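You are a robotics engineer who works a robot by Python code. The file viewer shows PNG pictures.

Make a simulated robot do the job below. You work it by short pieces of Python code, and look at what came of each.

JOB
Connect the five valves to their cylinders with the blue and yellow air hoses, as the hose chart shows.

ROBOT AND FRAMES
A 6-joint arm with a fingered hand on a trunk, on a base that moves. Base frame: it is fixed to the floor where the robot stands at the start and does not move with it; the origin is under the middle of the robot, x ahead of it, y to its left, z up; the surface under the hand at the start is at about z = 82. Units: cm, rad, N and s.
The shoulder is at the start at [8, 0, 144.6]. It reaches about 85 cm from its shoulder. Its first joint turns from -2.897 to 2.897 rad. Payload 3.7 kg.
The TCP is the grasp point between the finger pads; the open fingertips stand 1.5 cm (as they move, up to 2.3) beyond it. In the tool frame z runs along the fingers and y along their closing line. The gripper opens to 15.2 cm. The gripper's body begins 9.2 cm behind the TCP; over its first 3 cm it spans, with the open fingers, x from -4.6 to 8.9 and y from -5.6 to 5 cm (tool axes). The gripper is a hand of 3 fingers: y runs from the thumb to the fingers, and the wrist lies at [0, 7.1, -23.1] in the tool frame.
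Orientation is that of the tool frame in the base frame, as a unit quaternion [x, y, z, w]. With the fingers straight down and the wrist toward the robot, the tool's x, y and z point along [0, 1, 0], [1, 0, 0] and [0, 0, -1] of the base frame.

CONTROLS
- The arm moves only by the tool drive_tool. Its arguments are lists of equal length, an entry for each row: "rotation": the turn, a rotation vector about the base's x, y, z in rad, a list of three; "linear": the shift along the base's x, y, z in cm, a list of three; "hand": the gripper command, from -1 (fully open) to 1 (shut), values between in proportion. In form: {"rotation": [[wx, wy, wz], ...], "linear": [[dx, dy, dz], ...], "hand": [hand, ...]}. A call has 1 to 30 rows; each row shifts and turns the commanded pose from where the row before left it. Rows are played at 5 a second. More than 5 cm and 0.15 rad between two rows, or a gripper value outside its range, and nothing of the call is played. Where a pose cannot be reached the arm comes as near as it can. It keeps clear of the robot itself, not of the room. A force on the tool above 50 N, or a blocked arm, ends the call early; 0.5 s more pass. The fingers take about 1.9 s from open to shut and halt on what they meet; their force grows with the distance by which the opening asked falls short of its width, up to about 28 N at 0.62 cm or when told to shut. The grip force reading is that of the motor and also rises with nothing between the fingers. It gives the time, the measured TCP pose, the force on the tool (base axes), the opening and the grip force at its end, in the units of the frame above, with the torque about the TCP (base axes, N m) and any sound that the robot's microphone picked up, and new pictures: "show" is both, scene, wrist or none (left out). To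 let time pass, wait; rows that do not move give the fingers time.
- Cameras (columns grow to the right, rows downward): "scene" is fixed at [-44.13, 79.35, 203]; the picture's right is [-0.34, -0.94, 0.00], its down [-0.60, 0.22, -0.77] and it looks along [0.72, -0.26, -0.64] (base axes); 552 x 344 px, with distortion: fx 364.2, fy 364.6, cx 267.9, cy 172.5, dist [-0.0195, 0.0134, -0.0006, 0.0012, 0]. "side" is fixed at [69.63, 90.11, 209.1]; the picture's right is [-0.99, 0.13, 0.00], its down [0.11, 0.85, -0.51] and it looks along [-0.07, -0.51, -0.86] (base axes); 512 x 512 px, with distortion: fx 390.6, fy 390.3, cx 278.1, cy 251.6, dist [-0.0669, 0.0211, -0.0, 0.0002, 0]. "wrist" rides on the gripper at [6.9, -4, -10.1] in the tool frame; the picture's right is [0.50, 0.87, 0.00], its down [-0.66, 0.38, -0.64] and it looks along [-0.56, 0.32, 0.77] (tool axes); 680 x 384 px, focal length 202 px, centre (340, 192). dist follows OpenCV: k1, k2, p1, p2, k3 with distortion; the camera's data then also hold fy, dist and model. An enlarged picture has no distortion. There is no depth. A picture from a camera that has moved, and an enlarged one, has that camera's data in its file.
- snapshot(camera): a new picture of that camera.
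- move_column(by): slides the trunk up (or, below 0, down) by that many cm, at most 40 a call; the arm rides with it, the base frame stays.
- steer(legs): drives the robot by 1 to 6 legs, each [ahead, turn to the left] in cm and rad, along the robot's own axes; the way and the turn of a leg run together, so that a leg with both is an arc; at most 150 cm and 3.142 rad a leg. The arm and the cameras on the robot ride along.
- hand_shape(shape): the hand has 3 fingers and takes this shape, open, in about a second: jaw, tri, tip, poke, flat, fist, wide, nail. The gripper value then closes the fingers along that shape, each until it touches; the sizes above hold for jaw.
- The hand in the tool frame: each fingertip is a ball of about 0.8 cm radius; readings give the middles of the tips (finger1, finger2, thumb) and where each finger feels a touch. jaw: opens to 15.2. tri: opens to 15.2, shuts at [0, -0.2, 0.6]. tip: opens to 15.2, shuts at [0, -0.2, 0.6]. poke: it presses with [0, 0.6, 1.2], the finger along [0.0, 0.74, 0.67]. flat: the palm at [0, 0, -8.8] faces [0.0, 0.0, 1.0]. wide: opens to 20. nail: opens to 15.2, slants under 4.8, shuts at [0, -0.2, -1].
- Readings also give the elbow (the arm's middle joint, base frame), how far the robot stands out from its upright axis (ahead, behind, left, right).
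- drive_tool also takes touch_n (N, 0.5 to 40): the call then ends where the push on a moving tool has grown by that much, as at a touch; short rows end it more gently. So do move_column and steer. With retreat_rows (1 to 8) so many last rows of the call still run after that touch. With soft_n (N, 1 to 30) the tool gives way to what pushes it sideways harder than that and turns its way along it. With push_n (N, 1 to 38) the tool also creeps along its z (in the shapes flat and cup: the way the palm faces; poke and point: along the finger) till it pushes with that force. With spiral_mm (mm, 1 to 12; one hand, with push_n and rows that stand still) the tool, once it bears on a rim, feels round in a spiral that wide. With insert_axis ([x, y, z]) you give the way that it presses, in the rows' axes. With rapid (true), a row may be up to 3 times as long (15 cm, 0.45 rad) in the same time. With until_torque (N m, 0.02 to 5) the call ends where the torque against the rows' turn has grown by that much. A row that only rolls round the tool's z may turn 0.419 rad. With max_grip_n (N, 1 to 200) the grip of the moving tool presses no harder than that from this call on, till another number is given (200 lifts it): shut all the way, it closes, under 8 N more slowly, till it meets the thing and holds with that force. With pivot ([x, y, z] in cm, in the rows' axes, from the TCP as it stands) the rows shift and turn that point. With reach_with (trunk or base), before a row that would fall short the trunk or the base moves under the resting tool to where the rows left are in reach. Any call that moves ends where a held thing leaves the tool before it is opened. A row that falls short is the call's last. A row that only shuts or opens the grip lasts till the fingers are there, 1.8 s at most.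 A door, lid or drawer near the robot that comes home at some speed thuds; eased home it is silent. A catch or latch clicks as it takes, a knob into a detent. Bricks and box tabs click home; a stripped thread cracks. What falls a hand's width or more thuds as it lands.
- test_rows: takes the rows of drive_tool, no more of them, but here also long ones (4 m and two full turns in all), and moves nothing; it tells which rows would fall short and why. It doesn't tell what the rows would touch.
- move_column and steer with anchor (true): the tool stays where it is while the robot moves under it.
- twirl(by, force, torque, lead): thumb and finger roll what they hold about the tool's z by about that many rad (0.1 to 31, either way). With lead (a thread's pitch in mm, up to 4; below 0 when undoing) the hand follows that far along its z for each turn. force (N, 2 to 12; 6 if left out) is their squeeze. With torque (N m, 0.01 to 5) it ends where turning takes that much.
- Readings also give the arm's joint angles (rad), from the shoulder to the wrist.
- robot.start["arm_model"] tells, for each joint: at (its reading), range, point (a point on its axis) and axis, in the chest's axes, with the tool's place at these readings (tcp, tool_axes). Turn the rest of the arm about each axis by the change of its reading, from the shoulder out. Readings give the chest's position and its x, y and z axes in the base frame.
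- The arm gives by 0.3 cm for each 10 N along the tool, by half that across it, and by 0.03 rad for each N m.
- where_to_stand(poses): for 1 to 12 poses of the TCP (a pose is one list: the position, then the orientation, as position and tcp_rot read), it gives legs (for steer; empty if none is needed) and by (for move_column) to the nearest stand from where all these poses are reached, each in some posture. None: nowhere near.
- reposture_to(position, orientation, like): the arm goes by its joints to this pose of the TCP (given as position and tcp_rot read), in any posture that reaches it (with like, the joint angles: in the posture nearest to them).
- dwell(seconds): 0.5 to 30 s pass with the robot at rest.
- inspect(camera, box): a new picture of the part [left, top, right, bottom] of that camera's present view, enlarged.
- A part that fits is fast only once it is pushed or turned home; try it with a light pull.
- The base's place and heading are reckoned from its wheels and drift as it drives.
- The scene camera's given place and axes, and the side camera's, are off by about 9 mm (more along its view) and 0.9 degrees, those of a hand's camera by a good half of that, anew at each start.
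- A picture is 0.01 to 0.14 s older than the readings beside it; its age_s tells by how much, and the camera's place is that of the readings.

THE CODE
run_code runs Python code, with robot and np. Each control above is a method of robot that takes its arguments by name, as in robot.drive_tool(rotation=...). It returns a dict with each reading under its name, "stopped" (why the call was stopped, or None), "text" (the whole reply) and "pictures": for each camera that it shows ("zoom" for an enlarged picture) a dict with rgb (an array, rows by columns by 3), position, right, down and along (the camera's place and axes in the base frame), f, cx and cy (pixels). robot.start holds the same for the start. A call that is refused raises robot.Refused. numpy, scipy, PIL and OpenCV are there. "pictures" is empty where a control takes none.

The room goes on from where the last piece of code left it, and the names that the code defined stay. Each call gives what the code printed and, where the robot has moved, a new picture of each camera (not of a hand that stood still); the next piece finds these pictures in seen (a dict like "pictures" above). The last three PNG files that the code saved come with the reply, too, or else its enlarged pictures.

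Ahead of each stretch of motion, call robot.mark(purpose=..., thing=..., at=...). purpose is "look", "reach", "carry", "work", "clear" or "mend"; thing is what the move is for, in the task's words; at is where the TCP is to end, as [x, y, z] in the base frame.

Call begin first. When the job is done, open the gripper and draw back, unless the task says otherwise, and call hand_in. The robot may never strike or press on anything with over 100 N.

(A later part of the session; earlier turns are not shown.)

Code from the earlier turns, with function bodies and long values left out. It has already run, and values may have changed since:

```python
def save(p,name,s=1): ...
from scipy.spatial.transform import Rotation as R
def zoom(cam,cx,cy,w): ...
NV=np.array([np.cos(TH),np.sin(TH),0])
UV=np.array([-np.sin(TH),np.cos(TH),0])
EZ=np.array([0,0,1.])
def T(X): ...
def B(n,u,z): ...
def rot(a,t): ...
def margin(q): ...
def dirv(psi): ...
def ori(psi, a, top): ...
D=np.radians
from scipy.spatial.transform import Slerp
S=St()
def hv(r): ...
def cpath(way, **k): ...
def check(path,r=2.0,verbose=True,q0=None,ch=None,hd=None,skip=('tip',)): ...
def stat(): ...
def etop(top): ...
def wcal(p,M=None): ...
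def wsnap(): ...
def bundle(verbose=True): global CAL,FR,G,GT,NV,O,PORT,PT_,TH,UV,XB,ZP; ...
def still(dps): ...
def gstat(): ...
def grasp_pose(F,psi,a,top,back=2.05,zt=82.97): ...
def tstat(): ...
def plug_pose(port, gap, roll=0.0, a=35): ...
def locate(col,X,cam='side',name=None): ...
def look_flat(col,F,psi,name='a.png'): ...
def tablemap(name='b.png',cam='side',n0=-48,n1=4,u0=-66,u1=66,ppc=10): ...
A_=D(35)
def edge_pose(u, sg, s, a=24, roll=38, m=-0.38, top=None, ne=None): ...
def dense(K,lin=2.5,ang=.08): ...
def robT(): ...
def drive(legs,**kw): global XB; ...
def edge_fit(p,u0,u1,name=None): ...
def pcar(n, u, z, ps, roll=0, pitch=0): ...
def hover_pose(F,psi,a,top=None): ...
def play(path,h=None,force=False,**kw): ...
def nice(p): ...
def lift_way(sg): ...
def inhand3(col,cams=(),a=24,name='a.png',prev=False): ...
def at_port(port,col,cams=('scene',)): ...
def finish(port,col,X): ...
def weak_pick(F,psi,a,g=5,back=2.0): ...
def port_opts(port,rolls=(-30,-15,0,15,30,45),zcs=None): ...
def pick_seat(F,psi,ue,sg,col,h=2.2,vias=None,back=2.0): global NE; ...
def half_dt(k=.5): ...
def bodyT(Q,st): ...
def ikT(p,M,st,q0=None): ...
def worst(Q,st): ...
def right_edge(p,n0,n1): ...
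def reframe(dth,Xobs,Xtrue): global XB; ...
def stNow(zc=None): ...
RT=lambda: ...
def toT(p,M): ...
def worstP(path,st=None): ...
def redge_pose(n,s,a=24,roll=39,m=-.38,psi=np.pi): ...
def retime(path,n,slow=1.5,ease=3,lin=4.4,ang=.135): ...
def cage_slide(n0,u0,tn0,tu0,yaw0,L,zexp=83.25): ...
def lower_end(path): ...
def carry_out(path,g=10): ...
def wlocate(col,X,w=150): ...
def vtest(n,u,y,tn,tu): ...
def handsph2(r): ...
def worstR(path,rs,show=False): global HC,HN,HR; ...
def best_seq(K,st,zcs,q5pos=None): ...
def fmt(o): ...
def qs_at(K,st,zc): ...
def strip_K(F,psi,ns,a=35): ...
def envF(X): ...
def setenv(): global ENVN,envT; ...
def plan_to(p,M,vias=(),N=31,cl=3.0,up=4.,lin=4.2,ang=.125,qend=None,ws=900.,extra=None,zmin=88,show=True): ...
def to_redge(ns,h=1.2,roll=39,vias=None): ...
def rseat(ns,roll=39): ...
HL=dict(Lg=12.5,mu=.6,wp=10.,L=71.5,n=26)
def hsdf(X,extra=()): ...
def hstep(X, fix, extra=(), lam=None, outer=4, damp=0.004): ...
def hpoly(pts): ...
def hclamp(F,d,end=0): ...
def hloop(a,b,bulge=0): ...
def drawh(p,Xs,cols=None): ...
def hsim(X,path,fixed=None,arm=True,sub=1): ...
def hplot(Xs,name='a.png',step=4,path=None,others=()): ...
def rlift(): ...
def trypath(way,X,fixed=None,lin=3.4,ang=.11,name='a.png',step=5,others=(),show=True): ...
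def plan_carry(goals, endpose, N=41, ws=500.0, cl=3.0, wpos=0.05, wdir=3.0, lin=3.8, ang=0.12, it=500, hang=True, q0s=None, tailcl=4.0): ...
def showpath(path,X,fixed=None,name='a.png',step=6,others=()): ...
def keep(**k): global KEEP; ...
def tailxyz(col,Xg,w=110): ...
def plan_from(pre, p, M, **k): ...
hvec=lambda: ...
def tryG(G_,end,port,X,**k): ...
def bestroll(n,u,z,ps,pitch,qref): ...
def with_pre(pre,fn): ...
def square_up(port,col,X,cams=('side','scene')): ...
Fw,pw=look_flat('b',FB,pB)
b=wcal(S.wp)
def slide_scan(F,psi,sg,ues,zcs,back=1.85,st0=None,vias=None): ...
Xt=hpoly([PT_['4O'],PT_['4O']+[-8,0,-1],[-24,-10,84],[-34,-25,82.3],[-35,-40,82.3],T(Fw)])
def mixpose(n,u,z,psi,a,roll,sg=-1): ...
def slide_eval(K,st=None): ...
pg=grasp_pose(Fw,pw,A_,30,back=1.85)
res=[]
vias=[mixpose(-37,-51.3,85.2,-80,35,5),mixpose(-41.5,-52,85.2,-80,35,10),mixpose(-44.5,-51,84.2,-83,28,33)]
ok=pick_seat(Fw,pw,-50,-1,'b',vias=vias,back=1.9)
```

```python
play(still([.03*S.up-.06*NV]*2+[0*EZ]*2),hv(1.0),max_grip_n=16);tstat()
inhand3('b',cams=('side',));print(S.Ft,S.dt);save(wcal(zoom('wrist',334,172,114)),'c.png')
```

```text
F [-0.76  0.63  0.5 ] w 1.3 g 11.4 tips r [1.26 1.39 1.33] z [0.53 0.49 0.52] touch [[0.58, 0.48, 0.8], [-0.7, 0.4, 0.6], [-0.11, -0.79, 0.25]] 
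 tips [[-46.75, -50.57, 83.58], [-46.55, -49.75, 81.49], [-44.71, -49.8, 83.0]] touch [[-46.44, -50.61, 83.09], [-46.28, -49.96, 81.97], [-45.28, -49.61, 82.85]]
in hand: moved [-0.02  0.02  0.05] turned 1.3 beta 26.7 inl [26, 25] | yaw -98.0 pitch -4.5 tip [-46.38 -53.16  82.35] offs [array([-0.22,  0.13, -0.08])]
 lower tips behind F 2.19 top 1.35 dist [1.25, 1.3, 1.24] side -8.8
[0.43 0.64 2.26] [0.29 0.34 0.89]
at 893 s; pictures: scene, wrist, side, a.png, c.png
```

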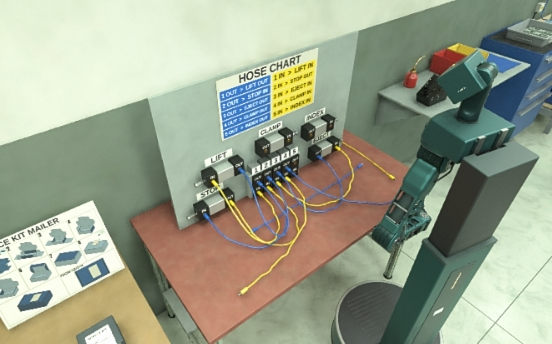

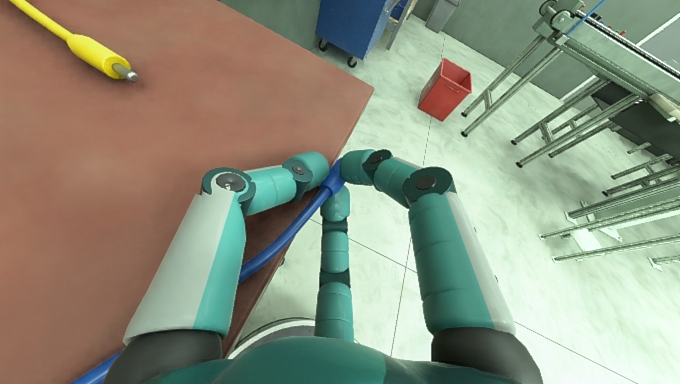

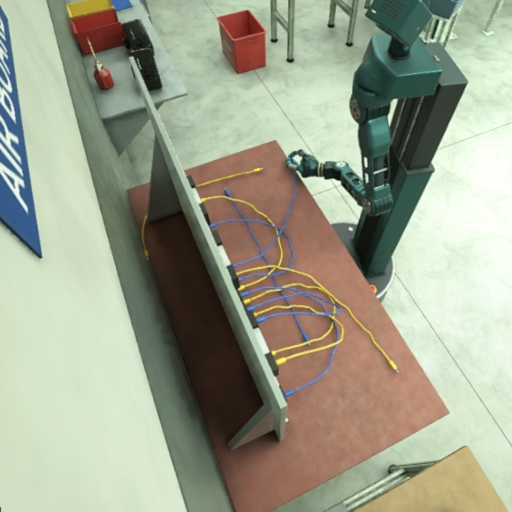

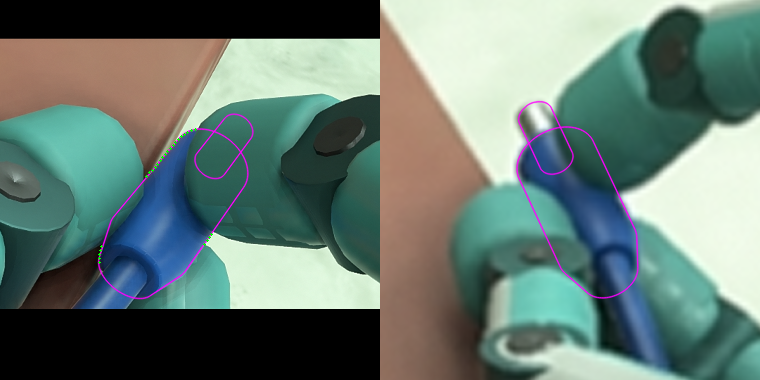

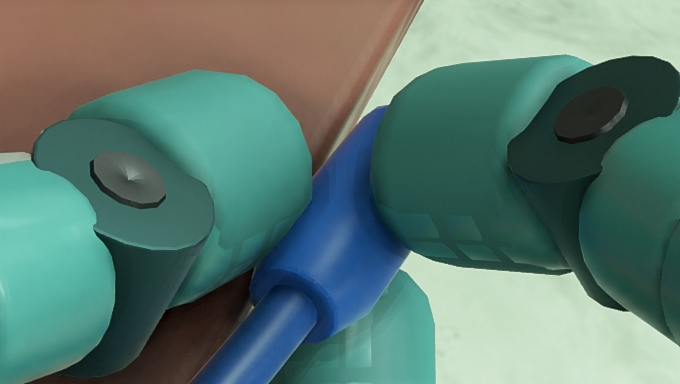

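```python
e_n=np.array([1.,0,0])
def settle(X,fix,n=6,mu=.1):
    m0=HL['mu'];HL['mu']=mu
    for _ in range(n): X,_l=hstep(X,fix)
    HL['mu']=m0;return X
F0=T(S.p+S.M@S.Ft);d0=RT().T@S.M@S.dt;pa=PT_['4O']
X2=hpoly([F0,F0-7*d0,[-35,-30,82.3],[-22,-12,85],pa+[-8,0,-1],pa]);FX=hclamp(pa,e_n,1);X2=settle(X2,{**hclamp(F0,d0),**FX})
half_dt(.4);port_opts('CLAMP_OUT',rolls=(-15,0,15),zcs=(128,134))
keep(portR=([-12,-41,70],[0,-24,90.5]),valv=([-15,-7,70],[0,16,93]),loopL=([-32,-3,70],[0,40,89]),loopR=([-27,-41,70],[0,0,85]),lift=([-21,18,70],[0,37,105]))
HC,HR,HN=handsph2(1.3)
pv=pcar(-8.5,5.5,108.6,-3,0,0)
G7=[(-42,-54,88,-85,-20,-5),(-34,-46,96,-75,-10,-10),(-24,-30,104,-55,0,-12),(-16,-10,109,-25,0,-6)]
pre=cpath(lift_way(-1)[:1]+[(S.cp+.9*S.up+2.0*EZ-.4*UV,S.cM)],lin=1.2,ease=1)
path=with_pre(pre,lambda:plan_carry(G7,pv,N=33,wpos=.05,wdir=6,ws=400.,lin=3.4,ang=.11,hang=False,cl=2.5));Xs=showpath(path,X2,fixed=FX,step=4)
```

```text
roll -15: | 128 m0.22 e1.7 w-1.7 c2.5 | 134 m0.40 e1.7 w-1.5 c2.5 
roll 0: | 128 m0.38 e1.8 w-1.5 c2.6 | 134 m0.57 e1.7 w-1.4 c2.6 
roll 15: | 128 m0.53 e1.8 w-1.3 c2.5 | 134 m0.62 e1.7 w-1.2 c2.5 
0 [-46. -52.  83.] h-93 e-5 [ 1.37 -0.61  1.98  1.56 -0.99  0.2 ] m 0.54 s 0.02 (1.82, 'palm/table') (9.1, 'roll') tail [ 0. -6. 92.]
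4 [-46. -52.  85.] h-92 e-4 [ 1.39 -0.61  2.08  1.47 -1.03  0.31] m 0.48 s 0.03 (2.64, 'finger/table') (9.6, 'roll') tail [ 0. -6. 92.]
8 [-43. -54.  87.] h-83 e-2 [ 1.21 -0.51  2.21  1.08 -1.09  0.51] m 0.35 s 0.13 (2.72, 'finger/table') (10.0, 'roll') tail [ 0. -6. 92.]
12 [-38. -55.  89.] h-75 e-0 [ 0.85 -0.38  2.36  0.51 -1.23  0.8 ] m 0.20 s 0.16 (2.28, 'upper/column') (9.8, 'cam') tail [ 0. -6. 92.]
16 [-34. -51.  93.] h-72 e5 [ 0.22 -0.27  2.44 -0.23 -1.48  1.15] m 0.13 s 0.20 (2.97, 'upper/column') (9.8, 'roll') tail [ 0. -6. 92.]
20 [-28. -40.  99.] h-67 e16 [-0.48 -0.12  2.38 -0.81 -1.79  1.38] m 0.19 s 0.13 (7.86, 'upper/column') (10.0, 'roll') tail [ 0. -6. 92.]
24 [-23. -28. 104.] h-56 e18 [-0.84  0.06  2.36 -0.94 -1.9   1.37] m 0.10 s 0.07 (9.0, 'tip/table') (8.6, 'fore') tail [ 0. -6. 92.]
28 [-18. -16. 108.] h-39 e14 [-1.01  0.24  2.37 -0.76 -1.91  1.32] m 0.10 s 0.07 (8.68, 'upper/table') (6.3, 'fore') tail [ 0. -6. 92.]
32 [-13.  -4. 109.] h-20 e6 [-0.99  0.38  2.33 -0.33 -1.86  1.33] m 0.15 s 0.13 (9.0, 'tip/table') (9.1, 'fore') tail [ 0. -6. 92.]
36 [ -9.   5. 109.] h-4 e0 [-0.88  0.48  2.18  0.11 -1.73  1.35] m 0.27 s 0.07 (7.91, 'finger/lift') (10.5, 'roll') tail [ 0. -6. 92.]
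37 [ -8.   5. 109.] h-3 e-0 [-0.87  0.49  2.17  0.14 -1.72  1.35] m 0.29 s 0.03 (7.5, 'finger/lift') (10.6, 'roll') tail [ 0. -6. 92.]
((1.82, 0, 'palm/table'), 'margin 0.10 elbow 1.98', 38) (6.3, 'fore') every row is in reach
at 893 s; pictures: scene, wrist, side, a.png
```

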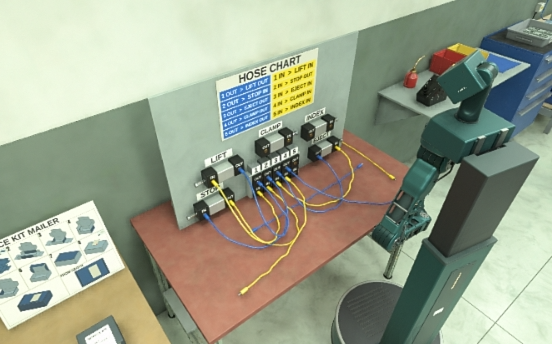

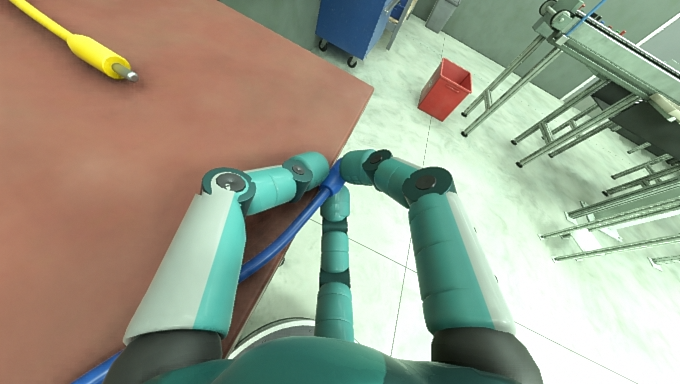

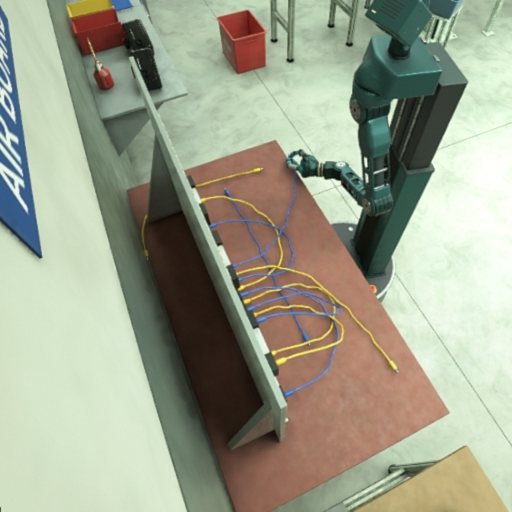

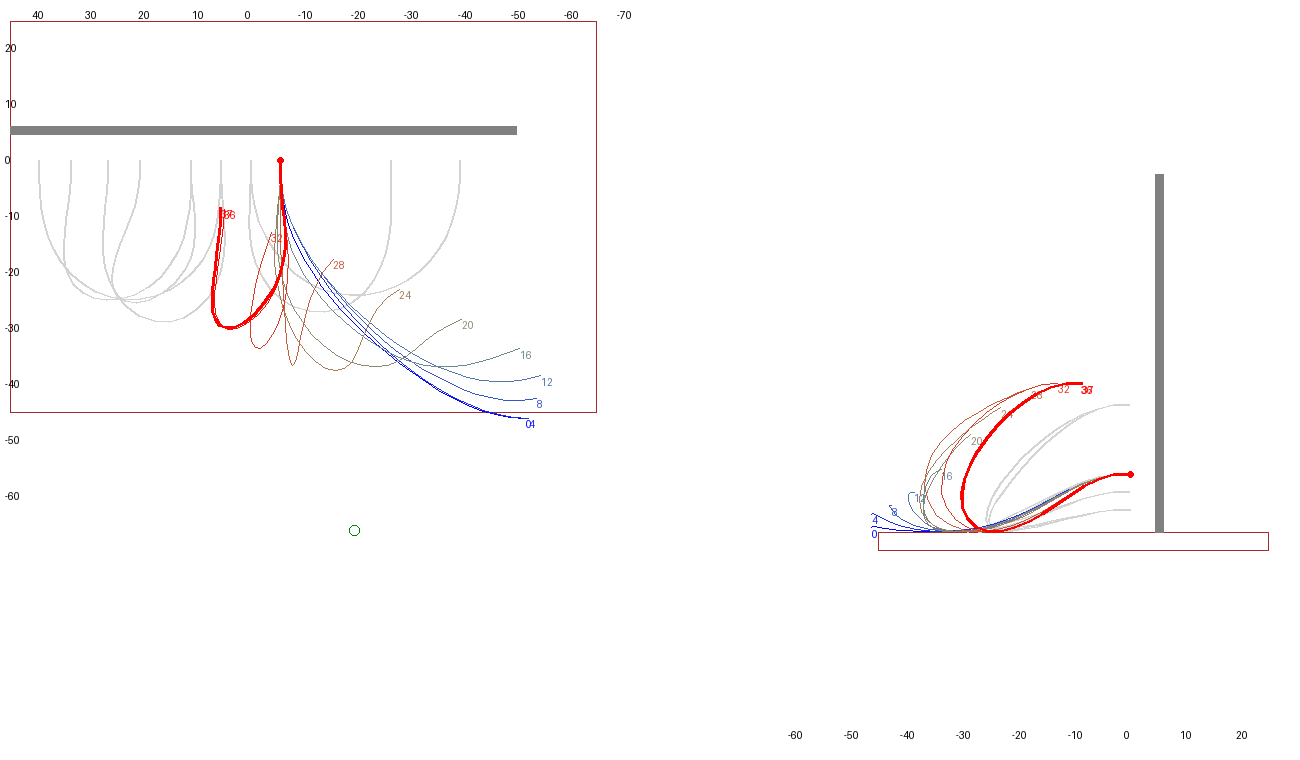

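```python
o=check(path,1.3);assert o[0]>.05 and o[1]<.3
S.thing='blue hose';robot.mark(purpose='carry',thing=S.thing+' to '+nice('CLAMP_OUT'),at=plug_pose('CLAMP_OUT',1.4,0,24)[0].tolist())
r=play(path);stat();gstat();X=at_port('CLAMP_OUT','b',cams=('side','scene'));print(S.Ft,S.dt)
```

```text
rows 38 joint margin 0.10 max step 0.21 clear (1.6, 'palm', 'table', 0) end q [-0.87  0.49  2.17  0.14 -1.72  1.35]
T [-11.23   5.49 108.95] err [-0.3  -0.23  0.03] 0.005 F [ 0.68 -1.65 -0.5 ] q [-0.87  0.48  2.17  0.13 -1.72  1.36] zc 127.95 tips r [1.28 1.3  1.24] z [0.52 0.46 0.52] grip 16.2 
F [ 0.68 -1.65 -0.5 ] w 1.35 g 16.2 tips r [1.28 1.3  1.24] z [0.52 0.46 0.52] touch [[0.63, 0.33, 0.58], [-0.77, 0.26, 0.52], [-0.1, -0.82, 0.41]] 
ports [('CLAMP_OUT', [-0.08, 0.05, 0.07])]
CLAMP_OUT seen [ -0.05   6.52 107.92] model [  0.     6.52 107.87] e 0.29 n 166
in hand: moved [-0.21 -0.25 -0.19] turned 4.0 beta 19.0 inl [29, 47, 22] | yaw -2.6 pitch -4.0 tip [ -7.9    5.36 108.33] offs [array([0.  , 0.02, 0.02]), array([0.03, 0.05, 0.01])]
 lower tips behind F 1.84 top 1.21 dist [1.43, 1.22, 1.1] side -4.6
rel [ 7.88  1.16 -0.42]
[0.2  0.24 2.12] [0.23 0.23 0.95]
at 902 s; pictures: scene, wrist, side, a.png, b.png
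```

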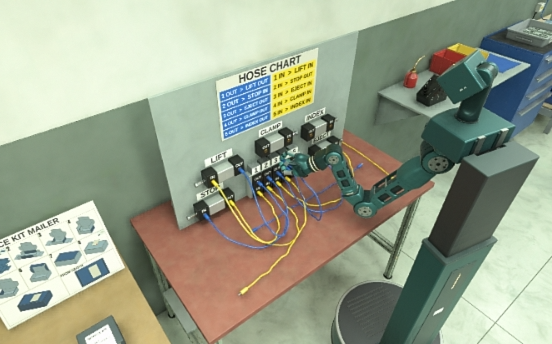

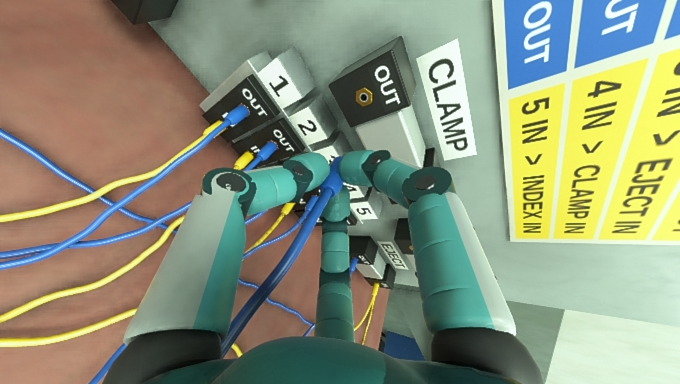

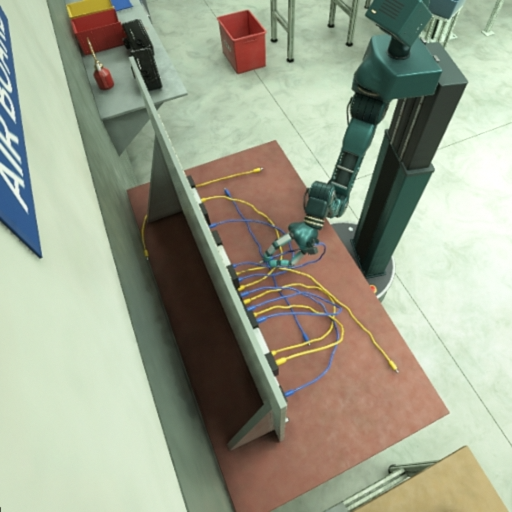

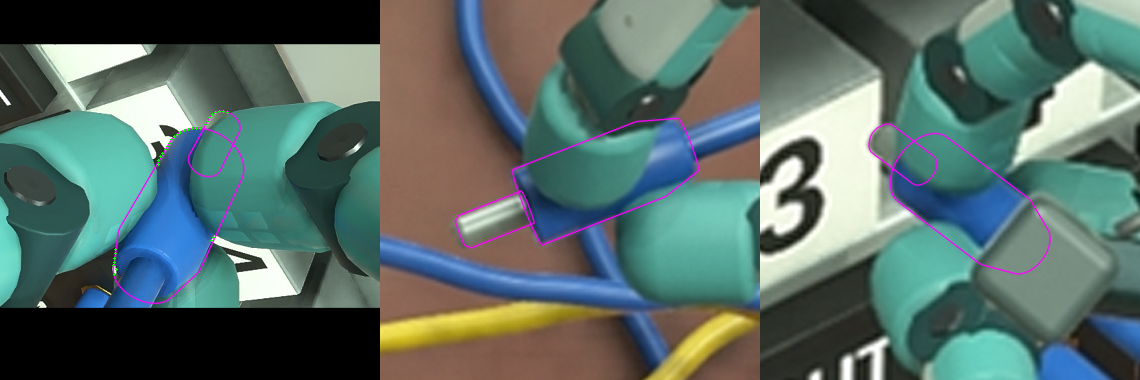

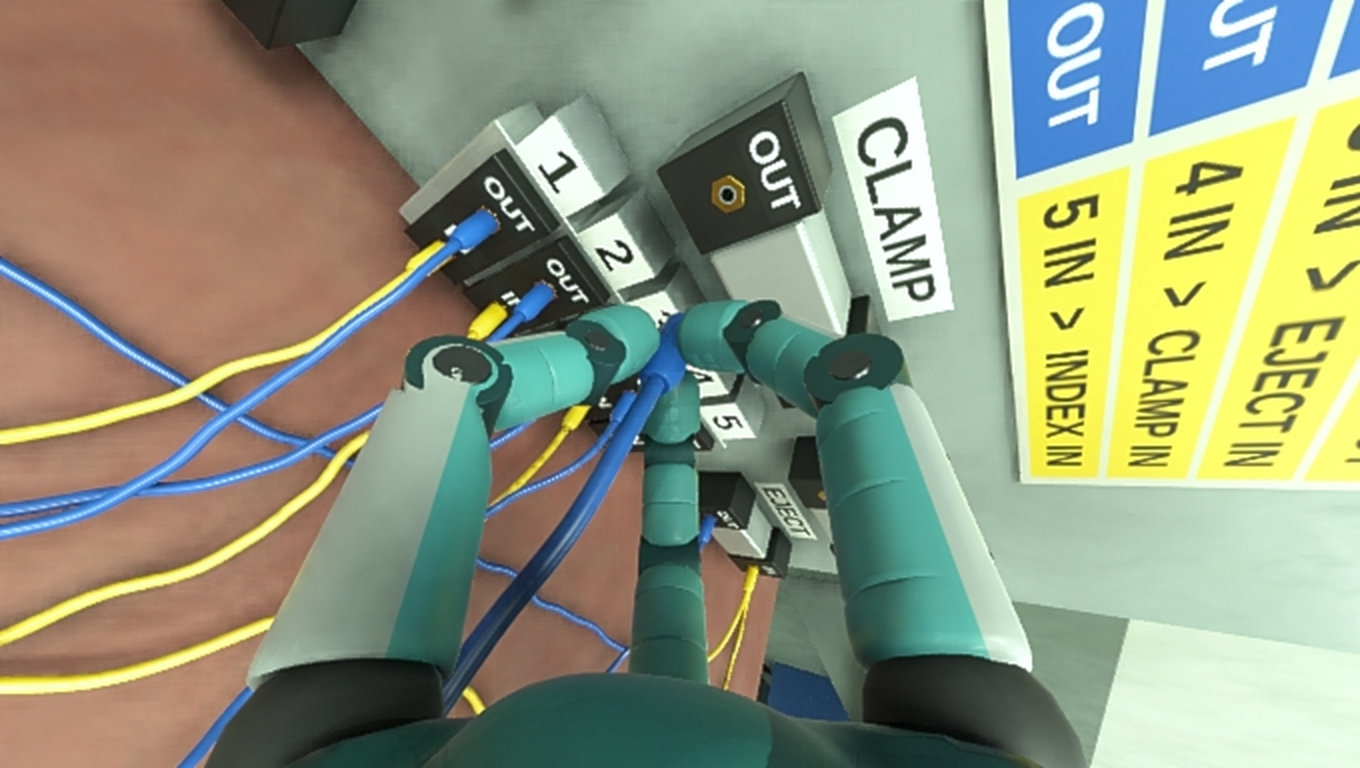

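```python
X=square_up('CLAMP_OUT','b',X)
```

```text
rows 7 joint margin 0.30 max step 0.05 clear (4.9, 'finger', 'CLAMP', 6) end q [-0.78  0.54  1.94  0.23 -1.51  1.21]
(2.3, 'finger', 'CLAMP') margin 0.55
CLAMP_OUT seen [  0.09   6.65 107.84] model [  0.     6.52 107.87] e 0.82 n 127
in hand: moved [0.08 0.   0.07] turned 1.9 beta 17.3 inl [29, 55, 22] | yaw -0.4 pitch -1.8 tip [ -1.19   6.76 107.88] offs [array([ 0.02,  0.14, -0.03]), array([ 0.04,  0.15, -0.02])]
 lower tips behind F 1.91 top 1.34 dist [1.35, 1.31, 1.09] side -5.0
rel [ 1.24 -0.09 -0.01] Ft moved [0.08 0.   0.07]
F [-0.04  0.22  0.8 ] w 1.36 g 16.3 tips r [1.28 1.3  1.24] z [0.52 0.46 0.52] touch [[0.65, 0.23, 0.61], [-0.61, 0.28, 0.47], [-0.09, -0.83, 0.36]]
at 904 s; pictures: scene, wrist, side, a.png, b.png
```

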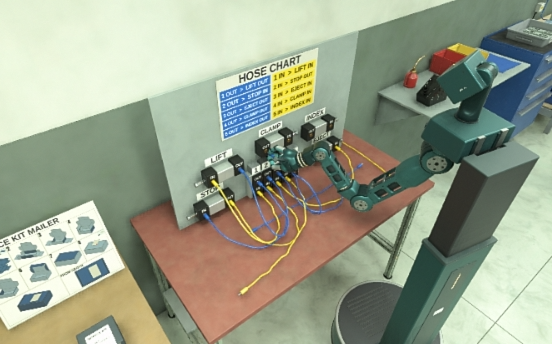

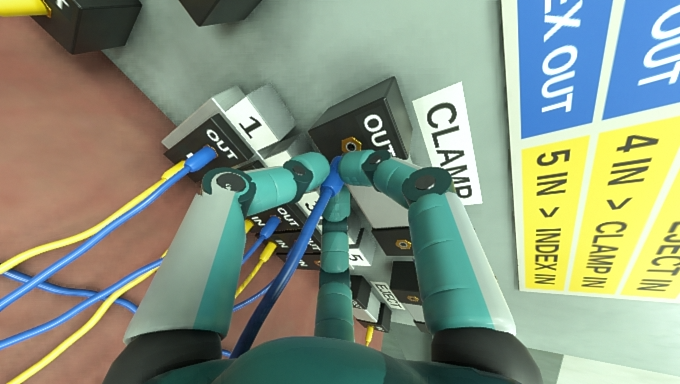

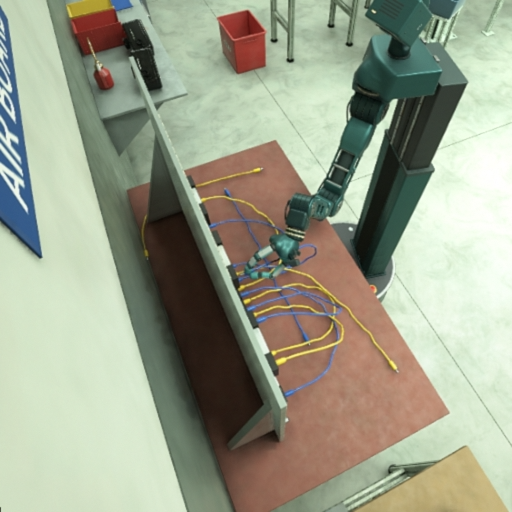

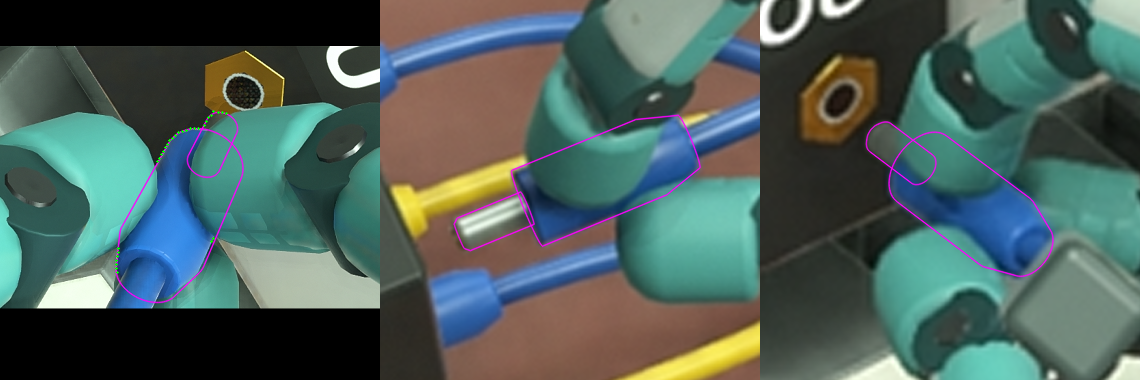

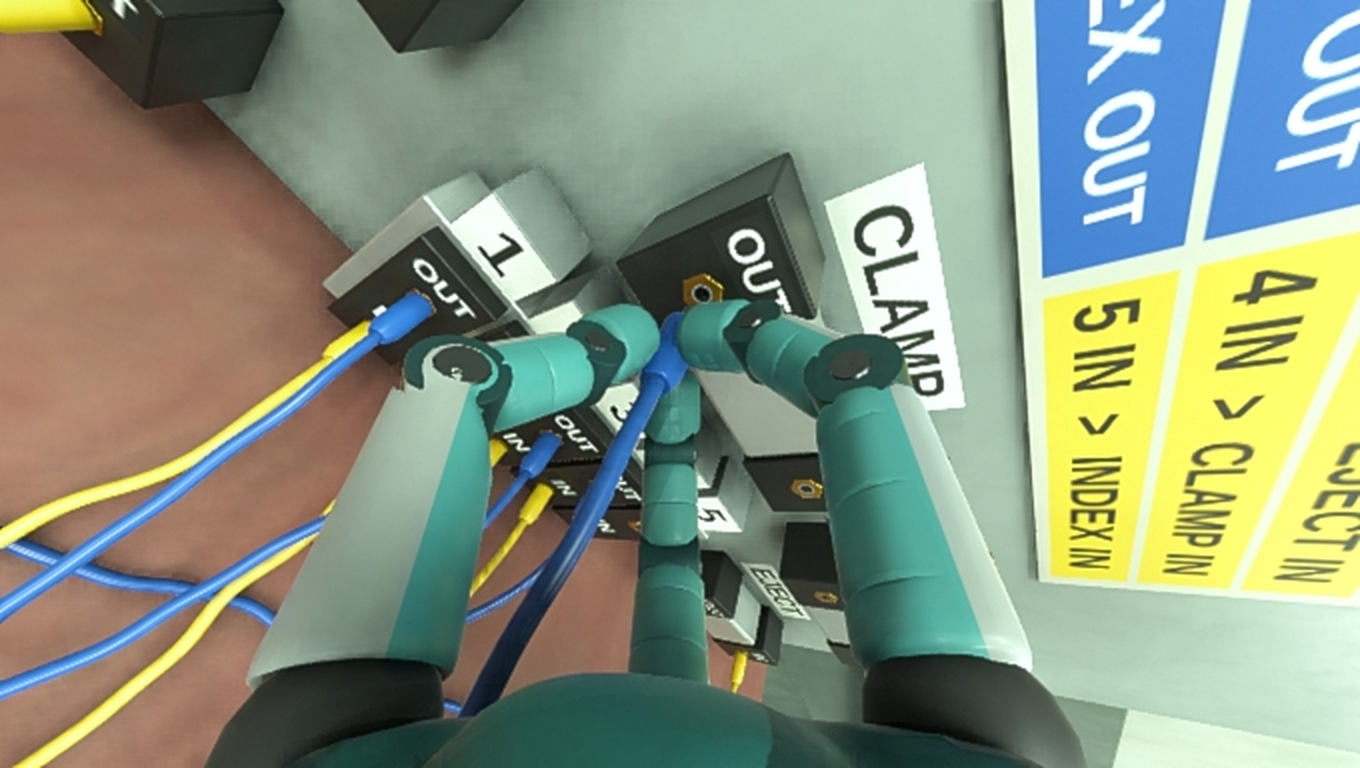

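```python
S.Ft=S.Ft-.35*(S.Ft-S.F0);ok=finish('CLAMP_OUT','b',X);print(ok)
```

```text
entered 0.26, stopped False F [-4.15  0.03  0.5 ] w 1.41 g 16.2 tips r [1.37 1.3  1.24] z [0.42 0.46 0.52] touch [[0.59, 0.29, 0.66], [-0.63, 0.27, 0.43], [-0.04, -0.78, 0.39]] 
 push 1.00 moved 0.31 [-12.7   0.2  -1.6] None
HEARD snap
 push 1.30 moved 0.82 [-12.5   0.6  -2.3] snap
F [-12.5    0.64  -2.3 ] w 1.41 g 24.2 tips r [1.22 1.3  1.31] z [0.4  0.46 0.47] touch [[0.57, 0.37, 0.43], [-0.65, 0.3, 0.53], [-0.11, -0.84, 0.43]] 
pull [9.  2.7 0.9] moved -0.14
F [-0.04  0.95 -0.4 ] w 2.74 g 0.0 tips r [2.26 2.21 2.25] z [0.55 0.62 0.6 ] touch None 
gap 0.07 yaw 2.6 pitch 1.4 inl [85]
15 seated
True
at 913 s; pictures: scene, wrist, side, a.png, c.png
```

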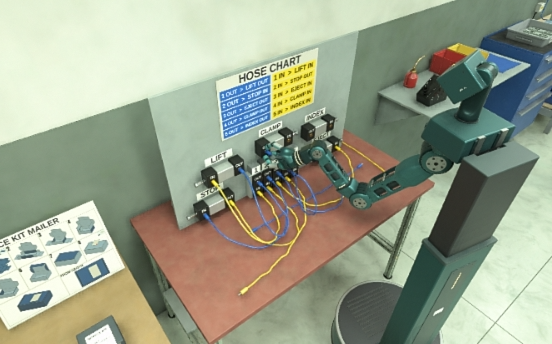

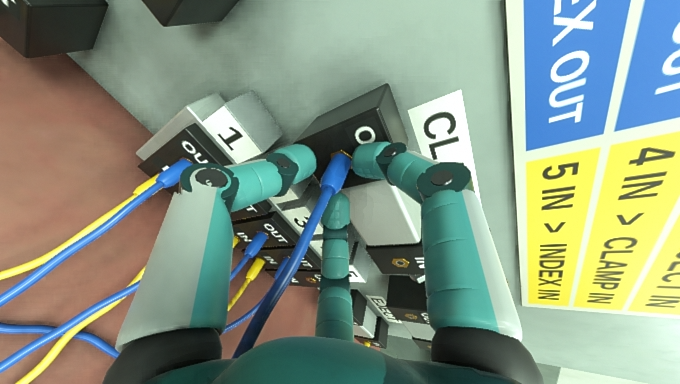

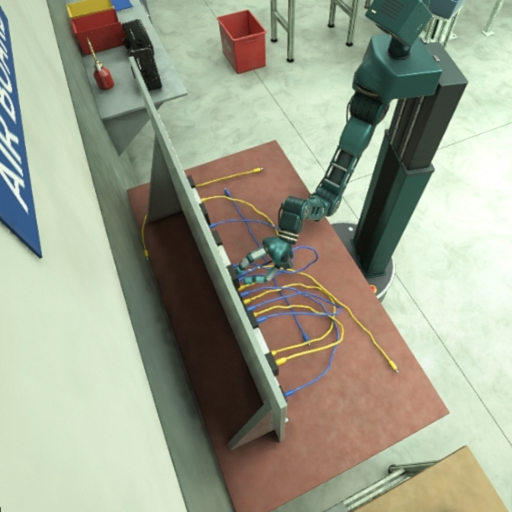

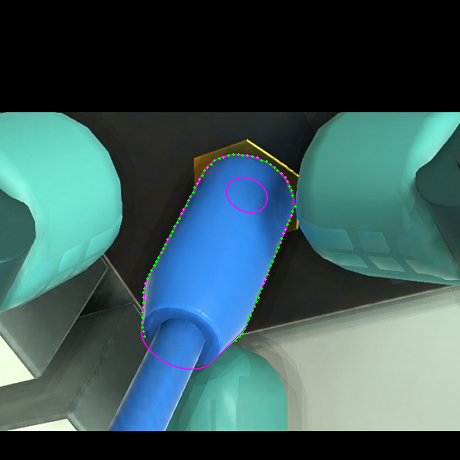

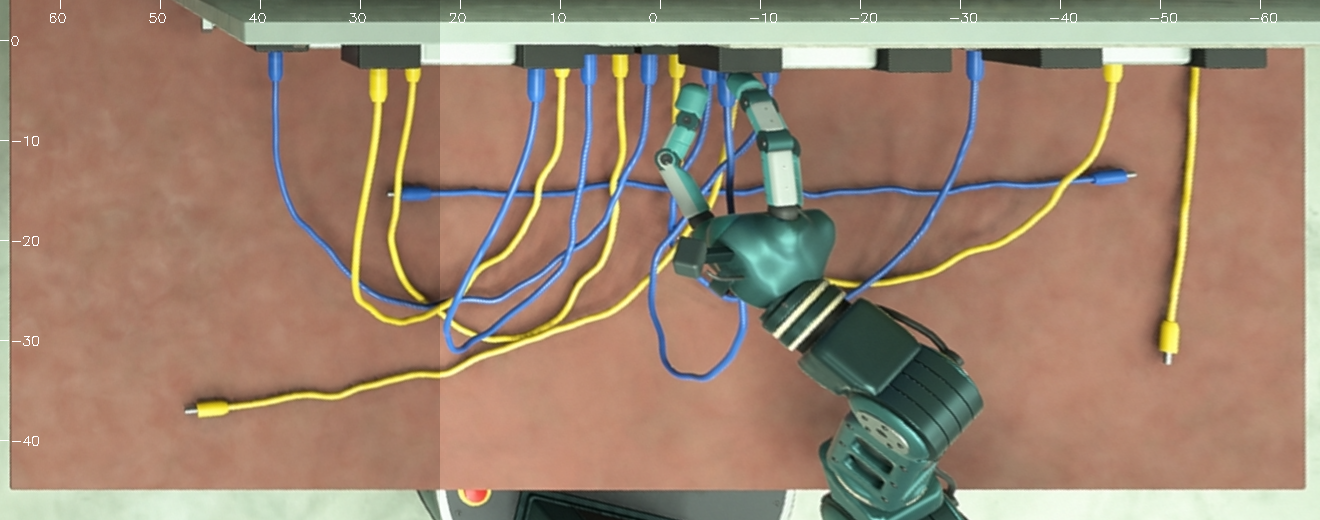

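```python
FC,pC,im=locate('y',B(-29.8,-50.7,82.7),name='a.png')
n0,u0,h0=robT();keep(portR=None,valv=None,loopL=None,loopR=None)
for d_ in(13.5,15.5,17.5,19.5):
  for zc in(125,128):
    st=(n0+d_*np.cos(D(h0)),u0+d_*np.sin(D(h0)),h0,zc);s='%.1f %d '%(d_,zc)
    for ps,a_ in((-178,35),(-171,35),(-171,42),(-165,35)):
        K=[hover_pose(FC,D(ps),D(a_)),grasp_pose(FC,D(ps),D(a_),30)];Q=[ikT(*toT(*k),st) for k in K];s+='| %d/%d '%(ps,a_)+' '.join('%.2f'%margin(q) for q in Q)+' c%.1f'%worst(Q[1],st)[0]
    Q=[ikT(*toT(*k),st) for k in(redge_pose(-38,1.9),redge_pose(-38,0))];print(s,'| seat',[None if q is None else (round(margin(q),2),q[2].round(2)) for q in Q])
```

```text
side F [-30.97 -50.43] yaw 174.1 e 0.34
13.5 125 | -178/35 0.03 -0.00 c1.0| -171/35 0.07 0.07 c1.0| -171/42 0.06 0.06 c1.4| -165/35 0.10 0.13 c1.0 | seat [(np.float64(0.26), np.float64(0.67)), (np.float64(0.27), np.float64(0.7))]
13.5 128 | -178/35 -0.02 -0.09 c1.0| -171/35 0.06 -0.01 c1.0| -171/42 0.05 -0.01 c1.4| -165/35 0.12 0.05 c1.0 | seat [None, (np.float64(0.3), np.float64(0.36))]
15.5 125 | -178/35 0.02 0.03 c1.0| -171/35 0.06 0.09 c1.0| -171/42 0.06 0.09 c1.4| -165/35 0.09 0.15 c1.0 | seat [(np.float64(0.21), np.float64(0.84)), (np.float64(0.22), np.float64(0.86))]
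15.5 128 | -178/35 0.01 -0.06 c1.0| -171/35 0.08 0.01 c1.0| -171/42 0.08 0.01 c1.4| -165/35 0.14 0.07 c1.0 | seat [(np.float64(0.34), np.float64(0.64)), (np.float64(0.35), np.float64(0.66))]
17.5 125 | -178/35 0.02 0.05 c1.0| -171/35 0.05 0.11 c1.0| -171/42 0.05 0.11 c1.4| -165/35 0.09 0.15 c1.0 | seat [(np.float64(0.17), np.float64(0.96)), (np.float64(0.18), np.float64(0.98))]
17.5 128 | -178/35 0.04 -0.03 c1.0| -171/35 0.11 0.03 c1.0| -171/42 0.10 0.03 c1.4| -165/35 0.16 0.09 c1.0 | seat [(np.float64(0.29), np.float64(0.8)), (np.float64(0.3), np.float64(0.81))]
19.5 125 | -178/35 0.02 0.07 c1.0| -171/35 0.05 0.11 c1.0| -171/42 0.05 0.12 c1.4| -165/35 0.09 0.15 c1.0 | seat [(np.float64(0.15), np.float64(1.06)), (np.float64(0.16), np.float64(1.08))]
19.5 128 | -178/35 0.07 -0.01 c1.0| -171/35 0.13 0.05 c1.0| -171/42 0.13 0.05 c1.4| -165/35 0.16 0.10 c1.0 | seat [(np.float64(0.25), np.float64(0.92)), (np.float64(0.27), np.float64(0.93))]
at 913 s; pictures: a.png
```

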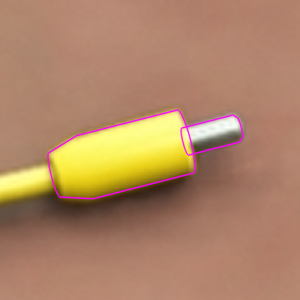

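```python
keep(loopR=([-27,-41,70],[0,0,85]),portR=([-12,-41,70],[0,-24,90.5]),valv=([-15,-7,70],[0,16,93]),loopL=([-32,-7,70],[0,40,92]),clo=([-20,2,70],[0,10,107]),clo2=([-31,-2,70],[0,14,99]))
HC,HR,HN=handsph2(2.0);psC=D(-166);ph,Mh=hover_pose(FC,psC,A_);DA=18.
pre=[(S.cp-2.5*NV+2.8*EZ-.2*UV,S.cM),(S.cp-5*NV+5*EZ-4*UV,S.cM),(S.cp-6*NV+5*EZ-10*UV,S.cM)]
path=plan_from(pre,ph+1.0*EZ-DA*hvec(),Mh,up=0,cl=4.,zmin=0)
q=S.q
for p,M in list(zip(*path))[::3]:
    q=ikT(*toT(p,M),stNow(),q);print(T(p).round(0),q.round(2),worst(q,stNow())[::2])
```

```text
((3.52, 0, 'finger/clo'), 'margin 0.10 elbow 1.98', 107)  would fall short: row 24, 25, 26, 27 (row 24: joint 6 at its end (1 is at the shoulder); short by 1.2 cm and 0.07 rad; the last pose is in reach with the trunk moved by 5.0 cm; with reach_with the robot looks for a place from which the rows are in reach)
((-0.71, 0, 'finger/clo'), 'margin 0.10 elbow 1.88', 34) every row is in reach [[-3.0, 7.0, 109.0], [-6.0, 5.0, 112.0], [-8.0, -4.0, 113.0], [-9.0, -12.0, 109.0], [-11.0, -19.0, 105.0], [-15.0, -25.0, 101.0], [-19.0, -31.0, 98.0], [-24.0, -36.0, 95.0], [-30.0, -40.0, 92.0], [-36.0, -43.0, 90.0], [-42.0, -45.0, 88.0], [-46.0, -46.0, 88.0]]
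[ -3.   7. 109.] [-0.76  0.56  1.88  0.24 -1.45  1.16] (-0.71, 'finger/clo')
[ -6.   5. 112.] [-0.76  0.56  2.06  0.24 -1.63  1.21] (2.26, 'finger/clo')
[ -8.  -4. 113.] [-0.58  0.5   2.3   0.39 -1.81  1.21] (3.38, 'finger/clo')
[ -9. -12. 109.] [-0.51  0.44  2.35  0.25 -1.86  1.43] (6.9, 'finger/clo')
[-11. -19. 105.] [-0.45  0.39  2.36  0.1  -1.88  1.64] (9.0, 'tip/table')
[-15. -25. 101.] [-0.39  0.33  2.34 -0.05 -1.9   1.85] (8.97, 'upper/table')
[-19. -31.  98.] [-0.31  0.28  2.3  -0.2  -1.91  2.04] (7.43, 'tip/portR')
[-24. -36.  95.] [-0.21  0.24  2.25 -0.34 -1.91  2.22] (7.45, 'finger/portR')
[-30. -40.  92.] [-0.1   0.19  2.18 -0.48 -1.91  2.4 ] (5.19, 'tip/loopR')
[-36. -43.  90.] [ 0.02  0.15  2.11 -0.62 -1.9   2.56] (4.9, 'finger/loopR')
[-42. -45.  88.] [ 0.16  0.11  2.02 -0.77 -1.89  2.73] (5.3, 'finger/table')
[-46. -46.  88.] [ 0.24  0.09  1.98 -0.84 -1.88  2.81] (4.57, 'finger/table')
at 913 s; pictures: scene, wrist, side
```

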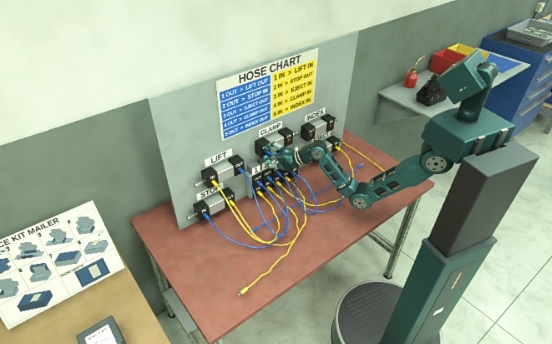

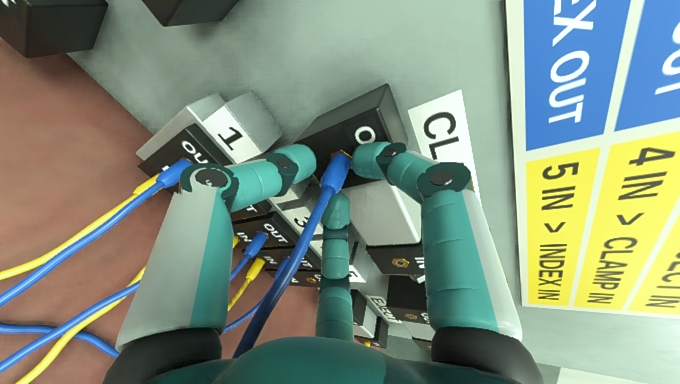

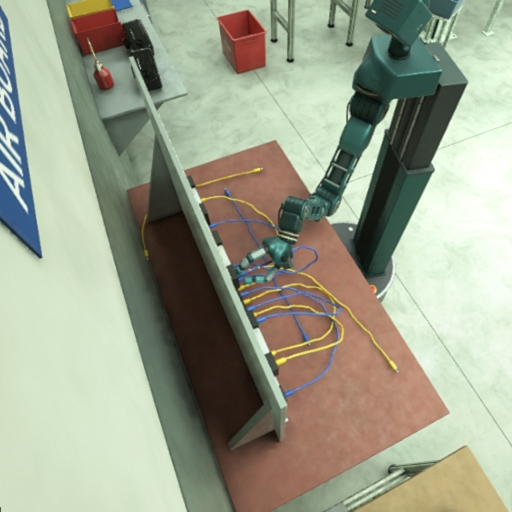

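```python
n0,u0,h0=robT();stA=(n0+DA*np.cos(D(h0)),u0+DA*np.sin(D(h0)),h0,S.ch[2]);print(worst(q,stA))
S.thing='last yellow hose on the right strip'
robot.mark(purpose='reach',thing=S.thing,at=ph.tolist())
n=len(path[0]);r=play(path,[S.h]*8+[hv(1.72)]*(n-8));stat();print(r['stopped'])
if not r['stopped']:
    r=drive([[DA,0]]);print(r.get('heard'),r['text'][-40:])
    S.wp=wsnap();b=wcal(S.wp);e1=right_edge(b,-44,-25);e2=edge_fit(b,-64,-46);print(T(b['position']));tablemap('c.png')
```

```text
(3.44, 0, 'finger/loopR')
T [-45.83 -46.25  87.82] err [-0.17 -0.06  0.16] 0.006 F [-0.04  0.22  0.  ] q [ 0.25  0.1   1.98 -0.84 -1.88  2.8 ] zc 127.98 tips r [1.81 1.75 1.81] z [0.57 0.68 0.57] grip 0.0 
None
robot [-48.8 -23.9 -13.9]
None .0351, 0.9994, 0.0], [0.0018, 0.0, 1.0]]
Traceback (most recent call last):
  File "code362", line 7, in <module>
    S.wp=wsnap();b=wcal(S.wp);e1=right_edge(b,-44,-25);e2=edge_fit(b,-64,-46);print(T(b['position']));tablemap('c.png')
                                 ~~~~~~~~~~^^^^^^^^^^^
  File "code235", line 14, in right_edge
    pts=np.array(pts);x=least_squares(lambda x:(pts[:,1]-x[0]-x[1]*pts[:,0])/.04,[np.median(pts[:,1]),0],loss='cauchy').x;print('right edge u %.2f at n=0, slope %.4f'%tuple(x),len(pts),pts[:,0].min().round(1),pts[:,0].max().round(1));return x
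                                                                                            ~~~^^^^^
IndexError: too many indices for array: array is 1-dimensional, but 2 were indexed
at 922 s; pictures: scene, wrist, side
```

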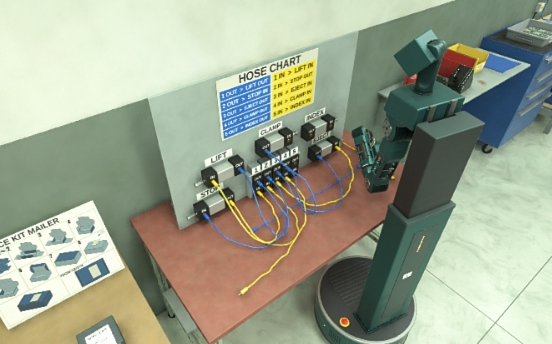

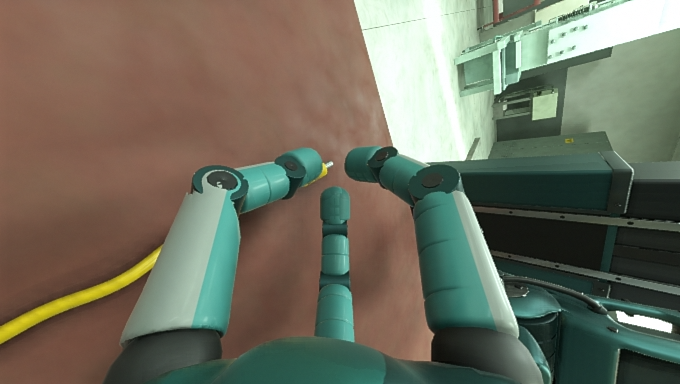

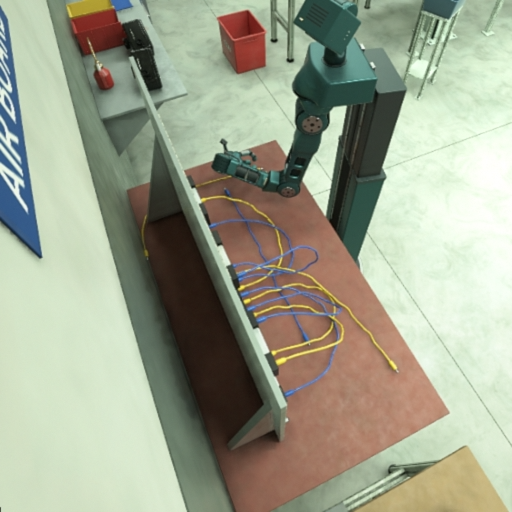

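```python
e2=edge_fit(b,-64,-40);FCt=np.array([-30.97,-50.43,82.66])
if e2: reframe(0,(e2[0],-55),(-44.97,-55))
FC=B(*FCt);ph,Mh=hover_pose(FC,psC,A_);ph=ph-.6*UV-.3*EZ;path=cpath([(ph,Mh)],lin=1.0,ease=1);print(worstP(path));play(path);stat()
Fw,pw=look_flat('y',FC,pC)
```

```text
edge n -45.25 at u -55.8 slope 0.004 pts 90 -62.8 -46.4
robot [-48.48 -23.86 -13.86]
((3.26, 2, 'finger/loopR'), 'margin 0.14 elbow 1.96', 3)
T [-28.48 -51.02  86.46] err [-0.34  0.04  0.1 ] 0.004 F [-0.15 -0.17  0.  ] q [ 0.27  0.07  1.96 -0.83 -1.83  2.83] zc 127.94 tips r [1.81 1.75 1.81] z [0.57 0.68 0.57] grip 0.2 
flat [-31.09 -50.39] yaw 172.5 shift [-0.12  0.04] inl 71 e 0.71
at 923 s; pictures: scene, wrist, side, a.png
```

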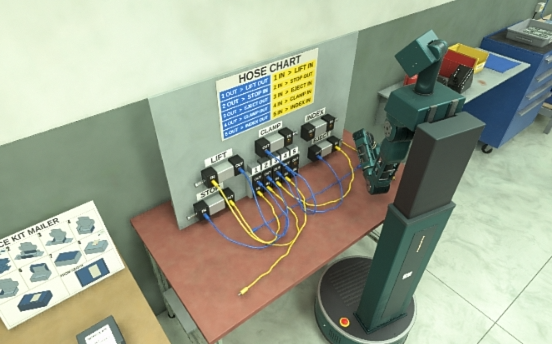

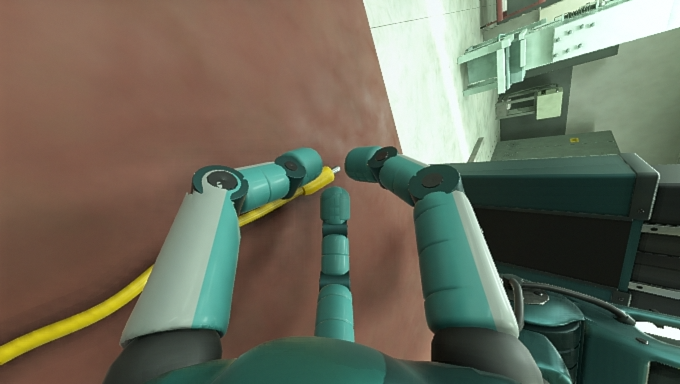

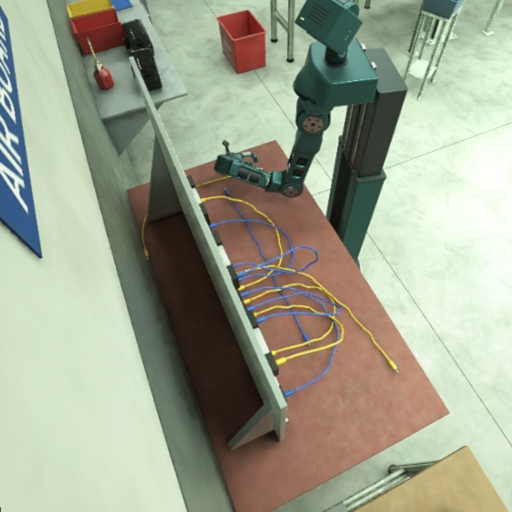

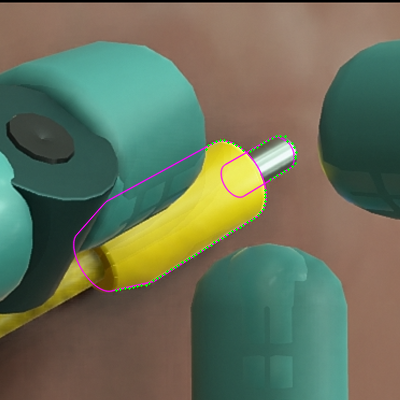

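```python
psC=D(-167.5);bk=1.7;Fp=Fw-bk*dirv(pw)+bk*dirv(psC);print(margin(ikT(*toT(*grasp_pose(Fp,psC,A_,30,back=bk)),stNow())))
ok=weak_pick(Fp,psC,A_,back=bk);save(wcal(zoom('wrist',334,172,114)),'a.png')
if ok: ok=to_redge(-38.5,h=1.6)
if ok: ok=rseat(-38.5)
print(ok)
```

```text
0.08993249435245687
pinch: tips z [82.85 82.87] F [ 0.44 -0.64  0.7 ] w 1.57 g 3.2 tips r [1.21 1.57 1.56] z [0.44 0.61 0.55] touch [None, [-1.09, 0.16, 0.87], [-0.49, -1.05, 0.55]] 
rows 16 joint margin 0.11 max step 0.15 clear (0.6, 'finger', 'table', 10) end q [ 0.86  0.63  0.91 -0.57 -1.76  2.46]
F [ 0.36 -0.2  -0.9 ] w 1.61 g 2.7 tips r [1.21 1.47 1.54] z [0.44 0.64 0.55] touch [None, [-1.05, 0.09, 0.69], [-0.47, -0.99, 0.56]] 
sunk, stopped False s -0.08 side 0.04
F [ 0.29 -0.08  1.2 ] w 1.72 g 0.0 tips r [1.39 1.53 1.63] z [0.51 0.63 0.56] touch [[0.74, 0.35, 0.83], None, None] 
 tips [[-38.88, -66.03, 83.51], [-38.11, -63.71, 82.8], [-38.03, -65.82, 81.07]] touch [[-38.94, -65.65, 82.99]]
True
at 933 s; pictures: scene, wrist, side, a.png, c.png
```

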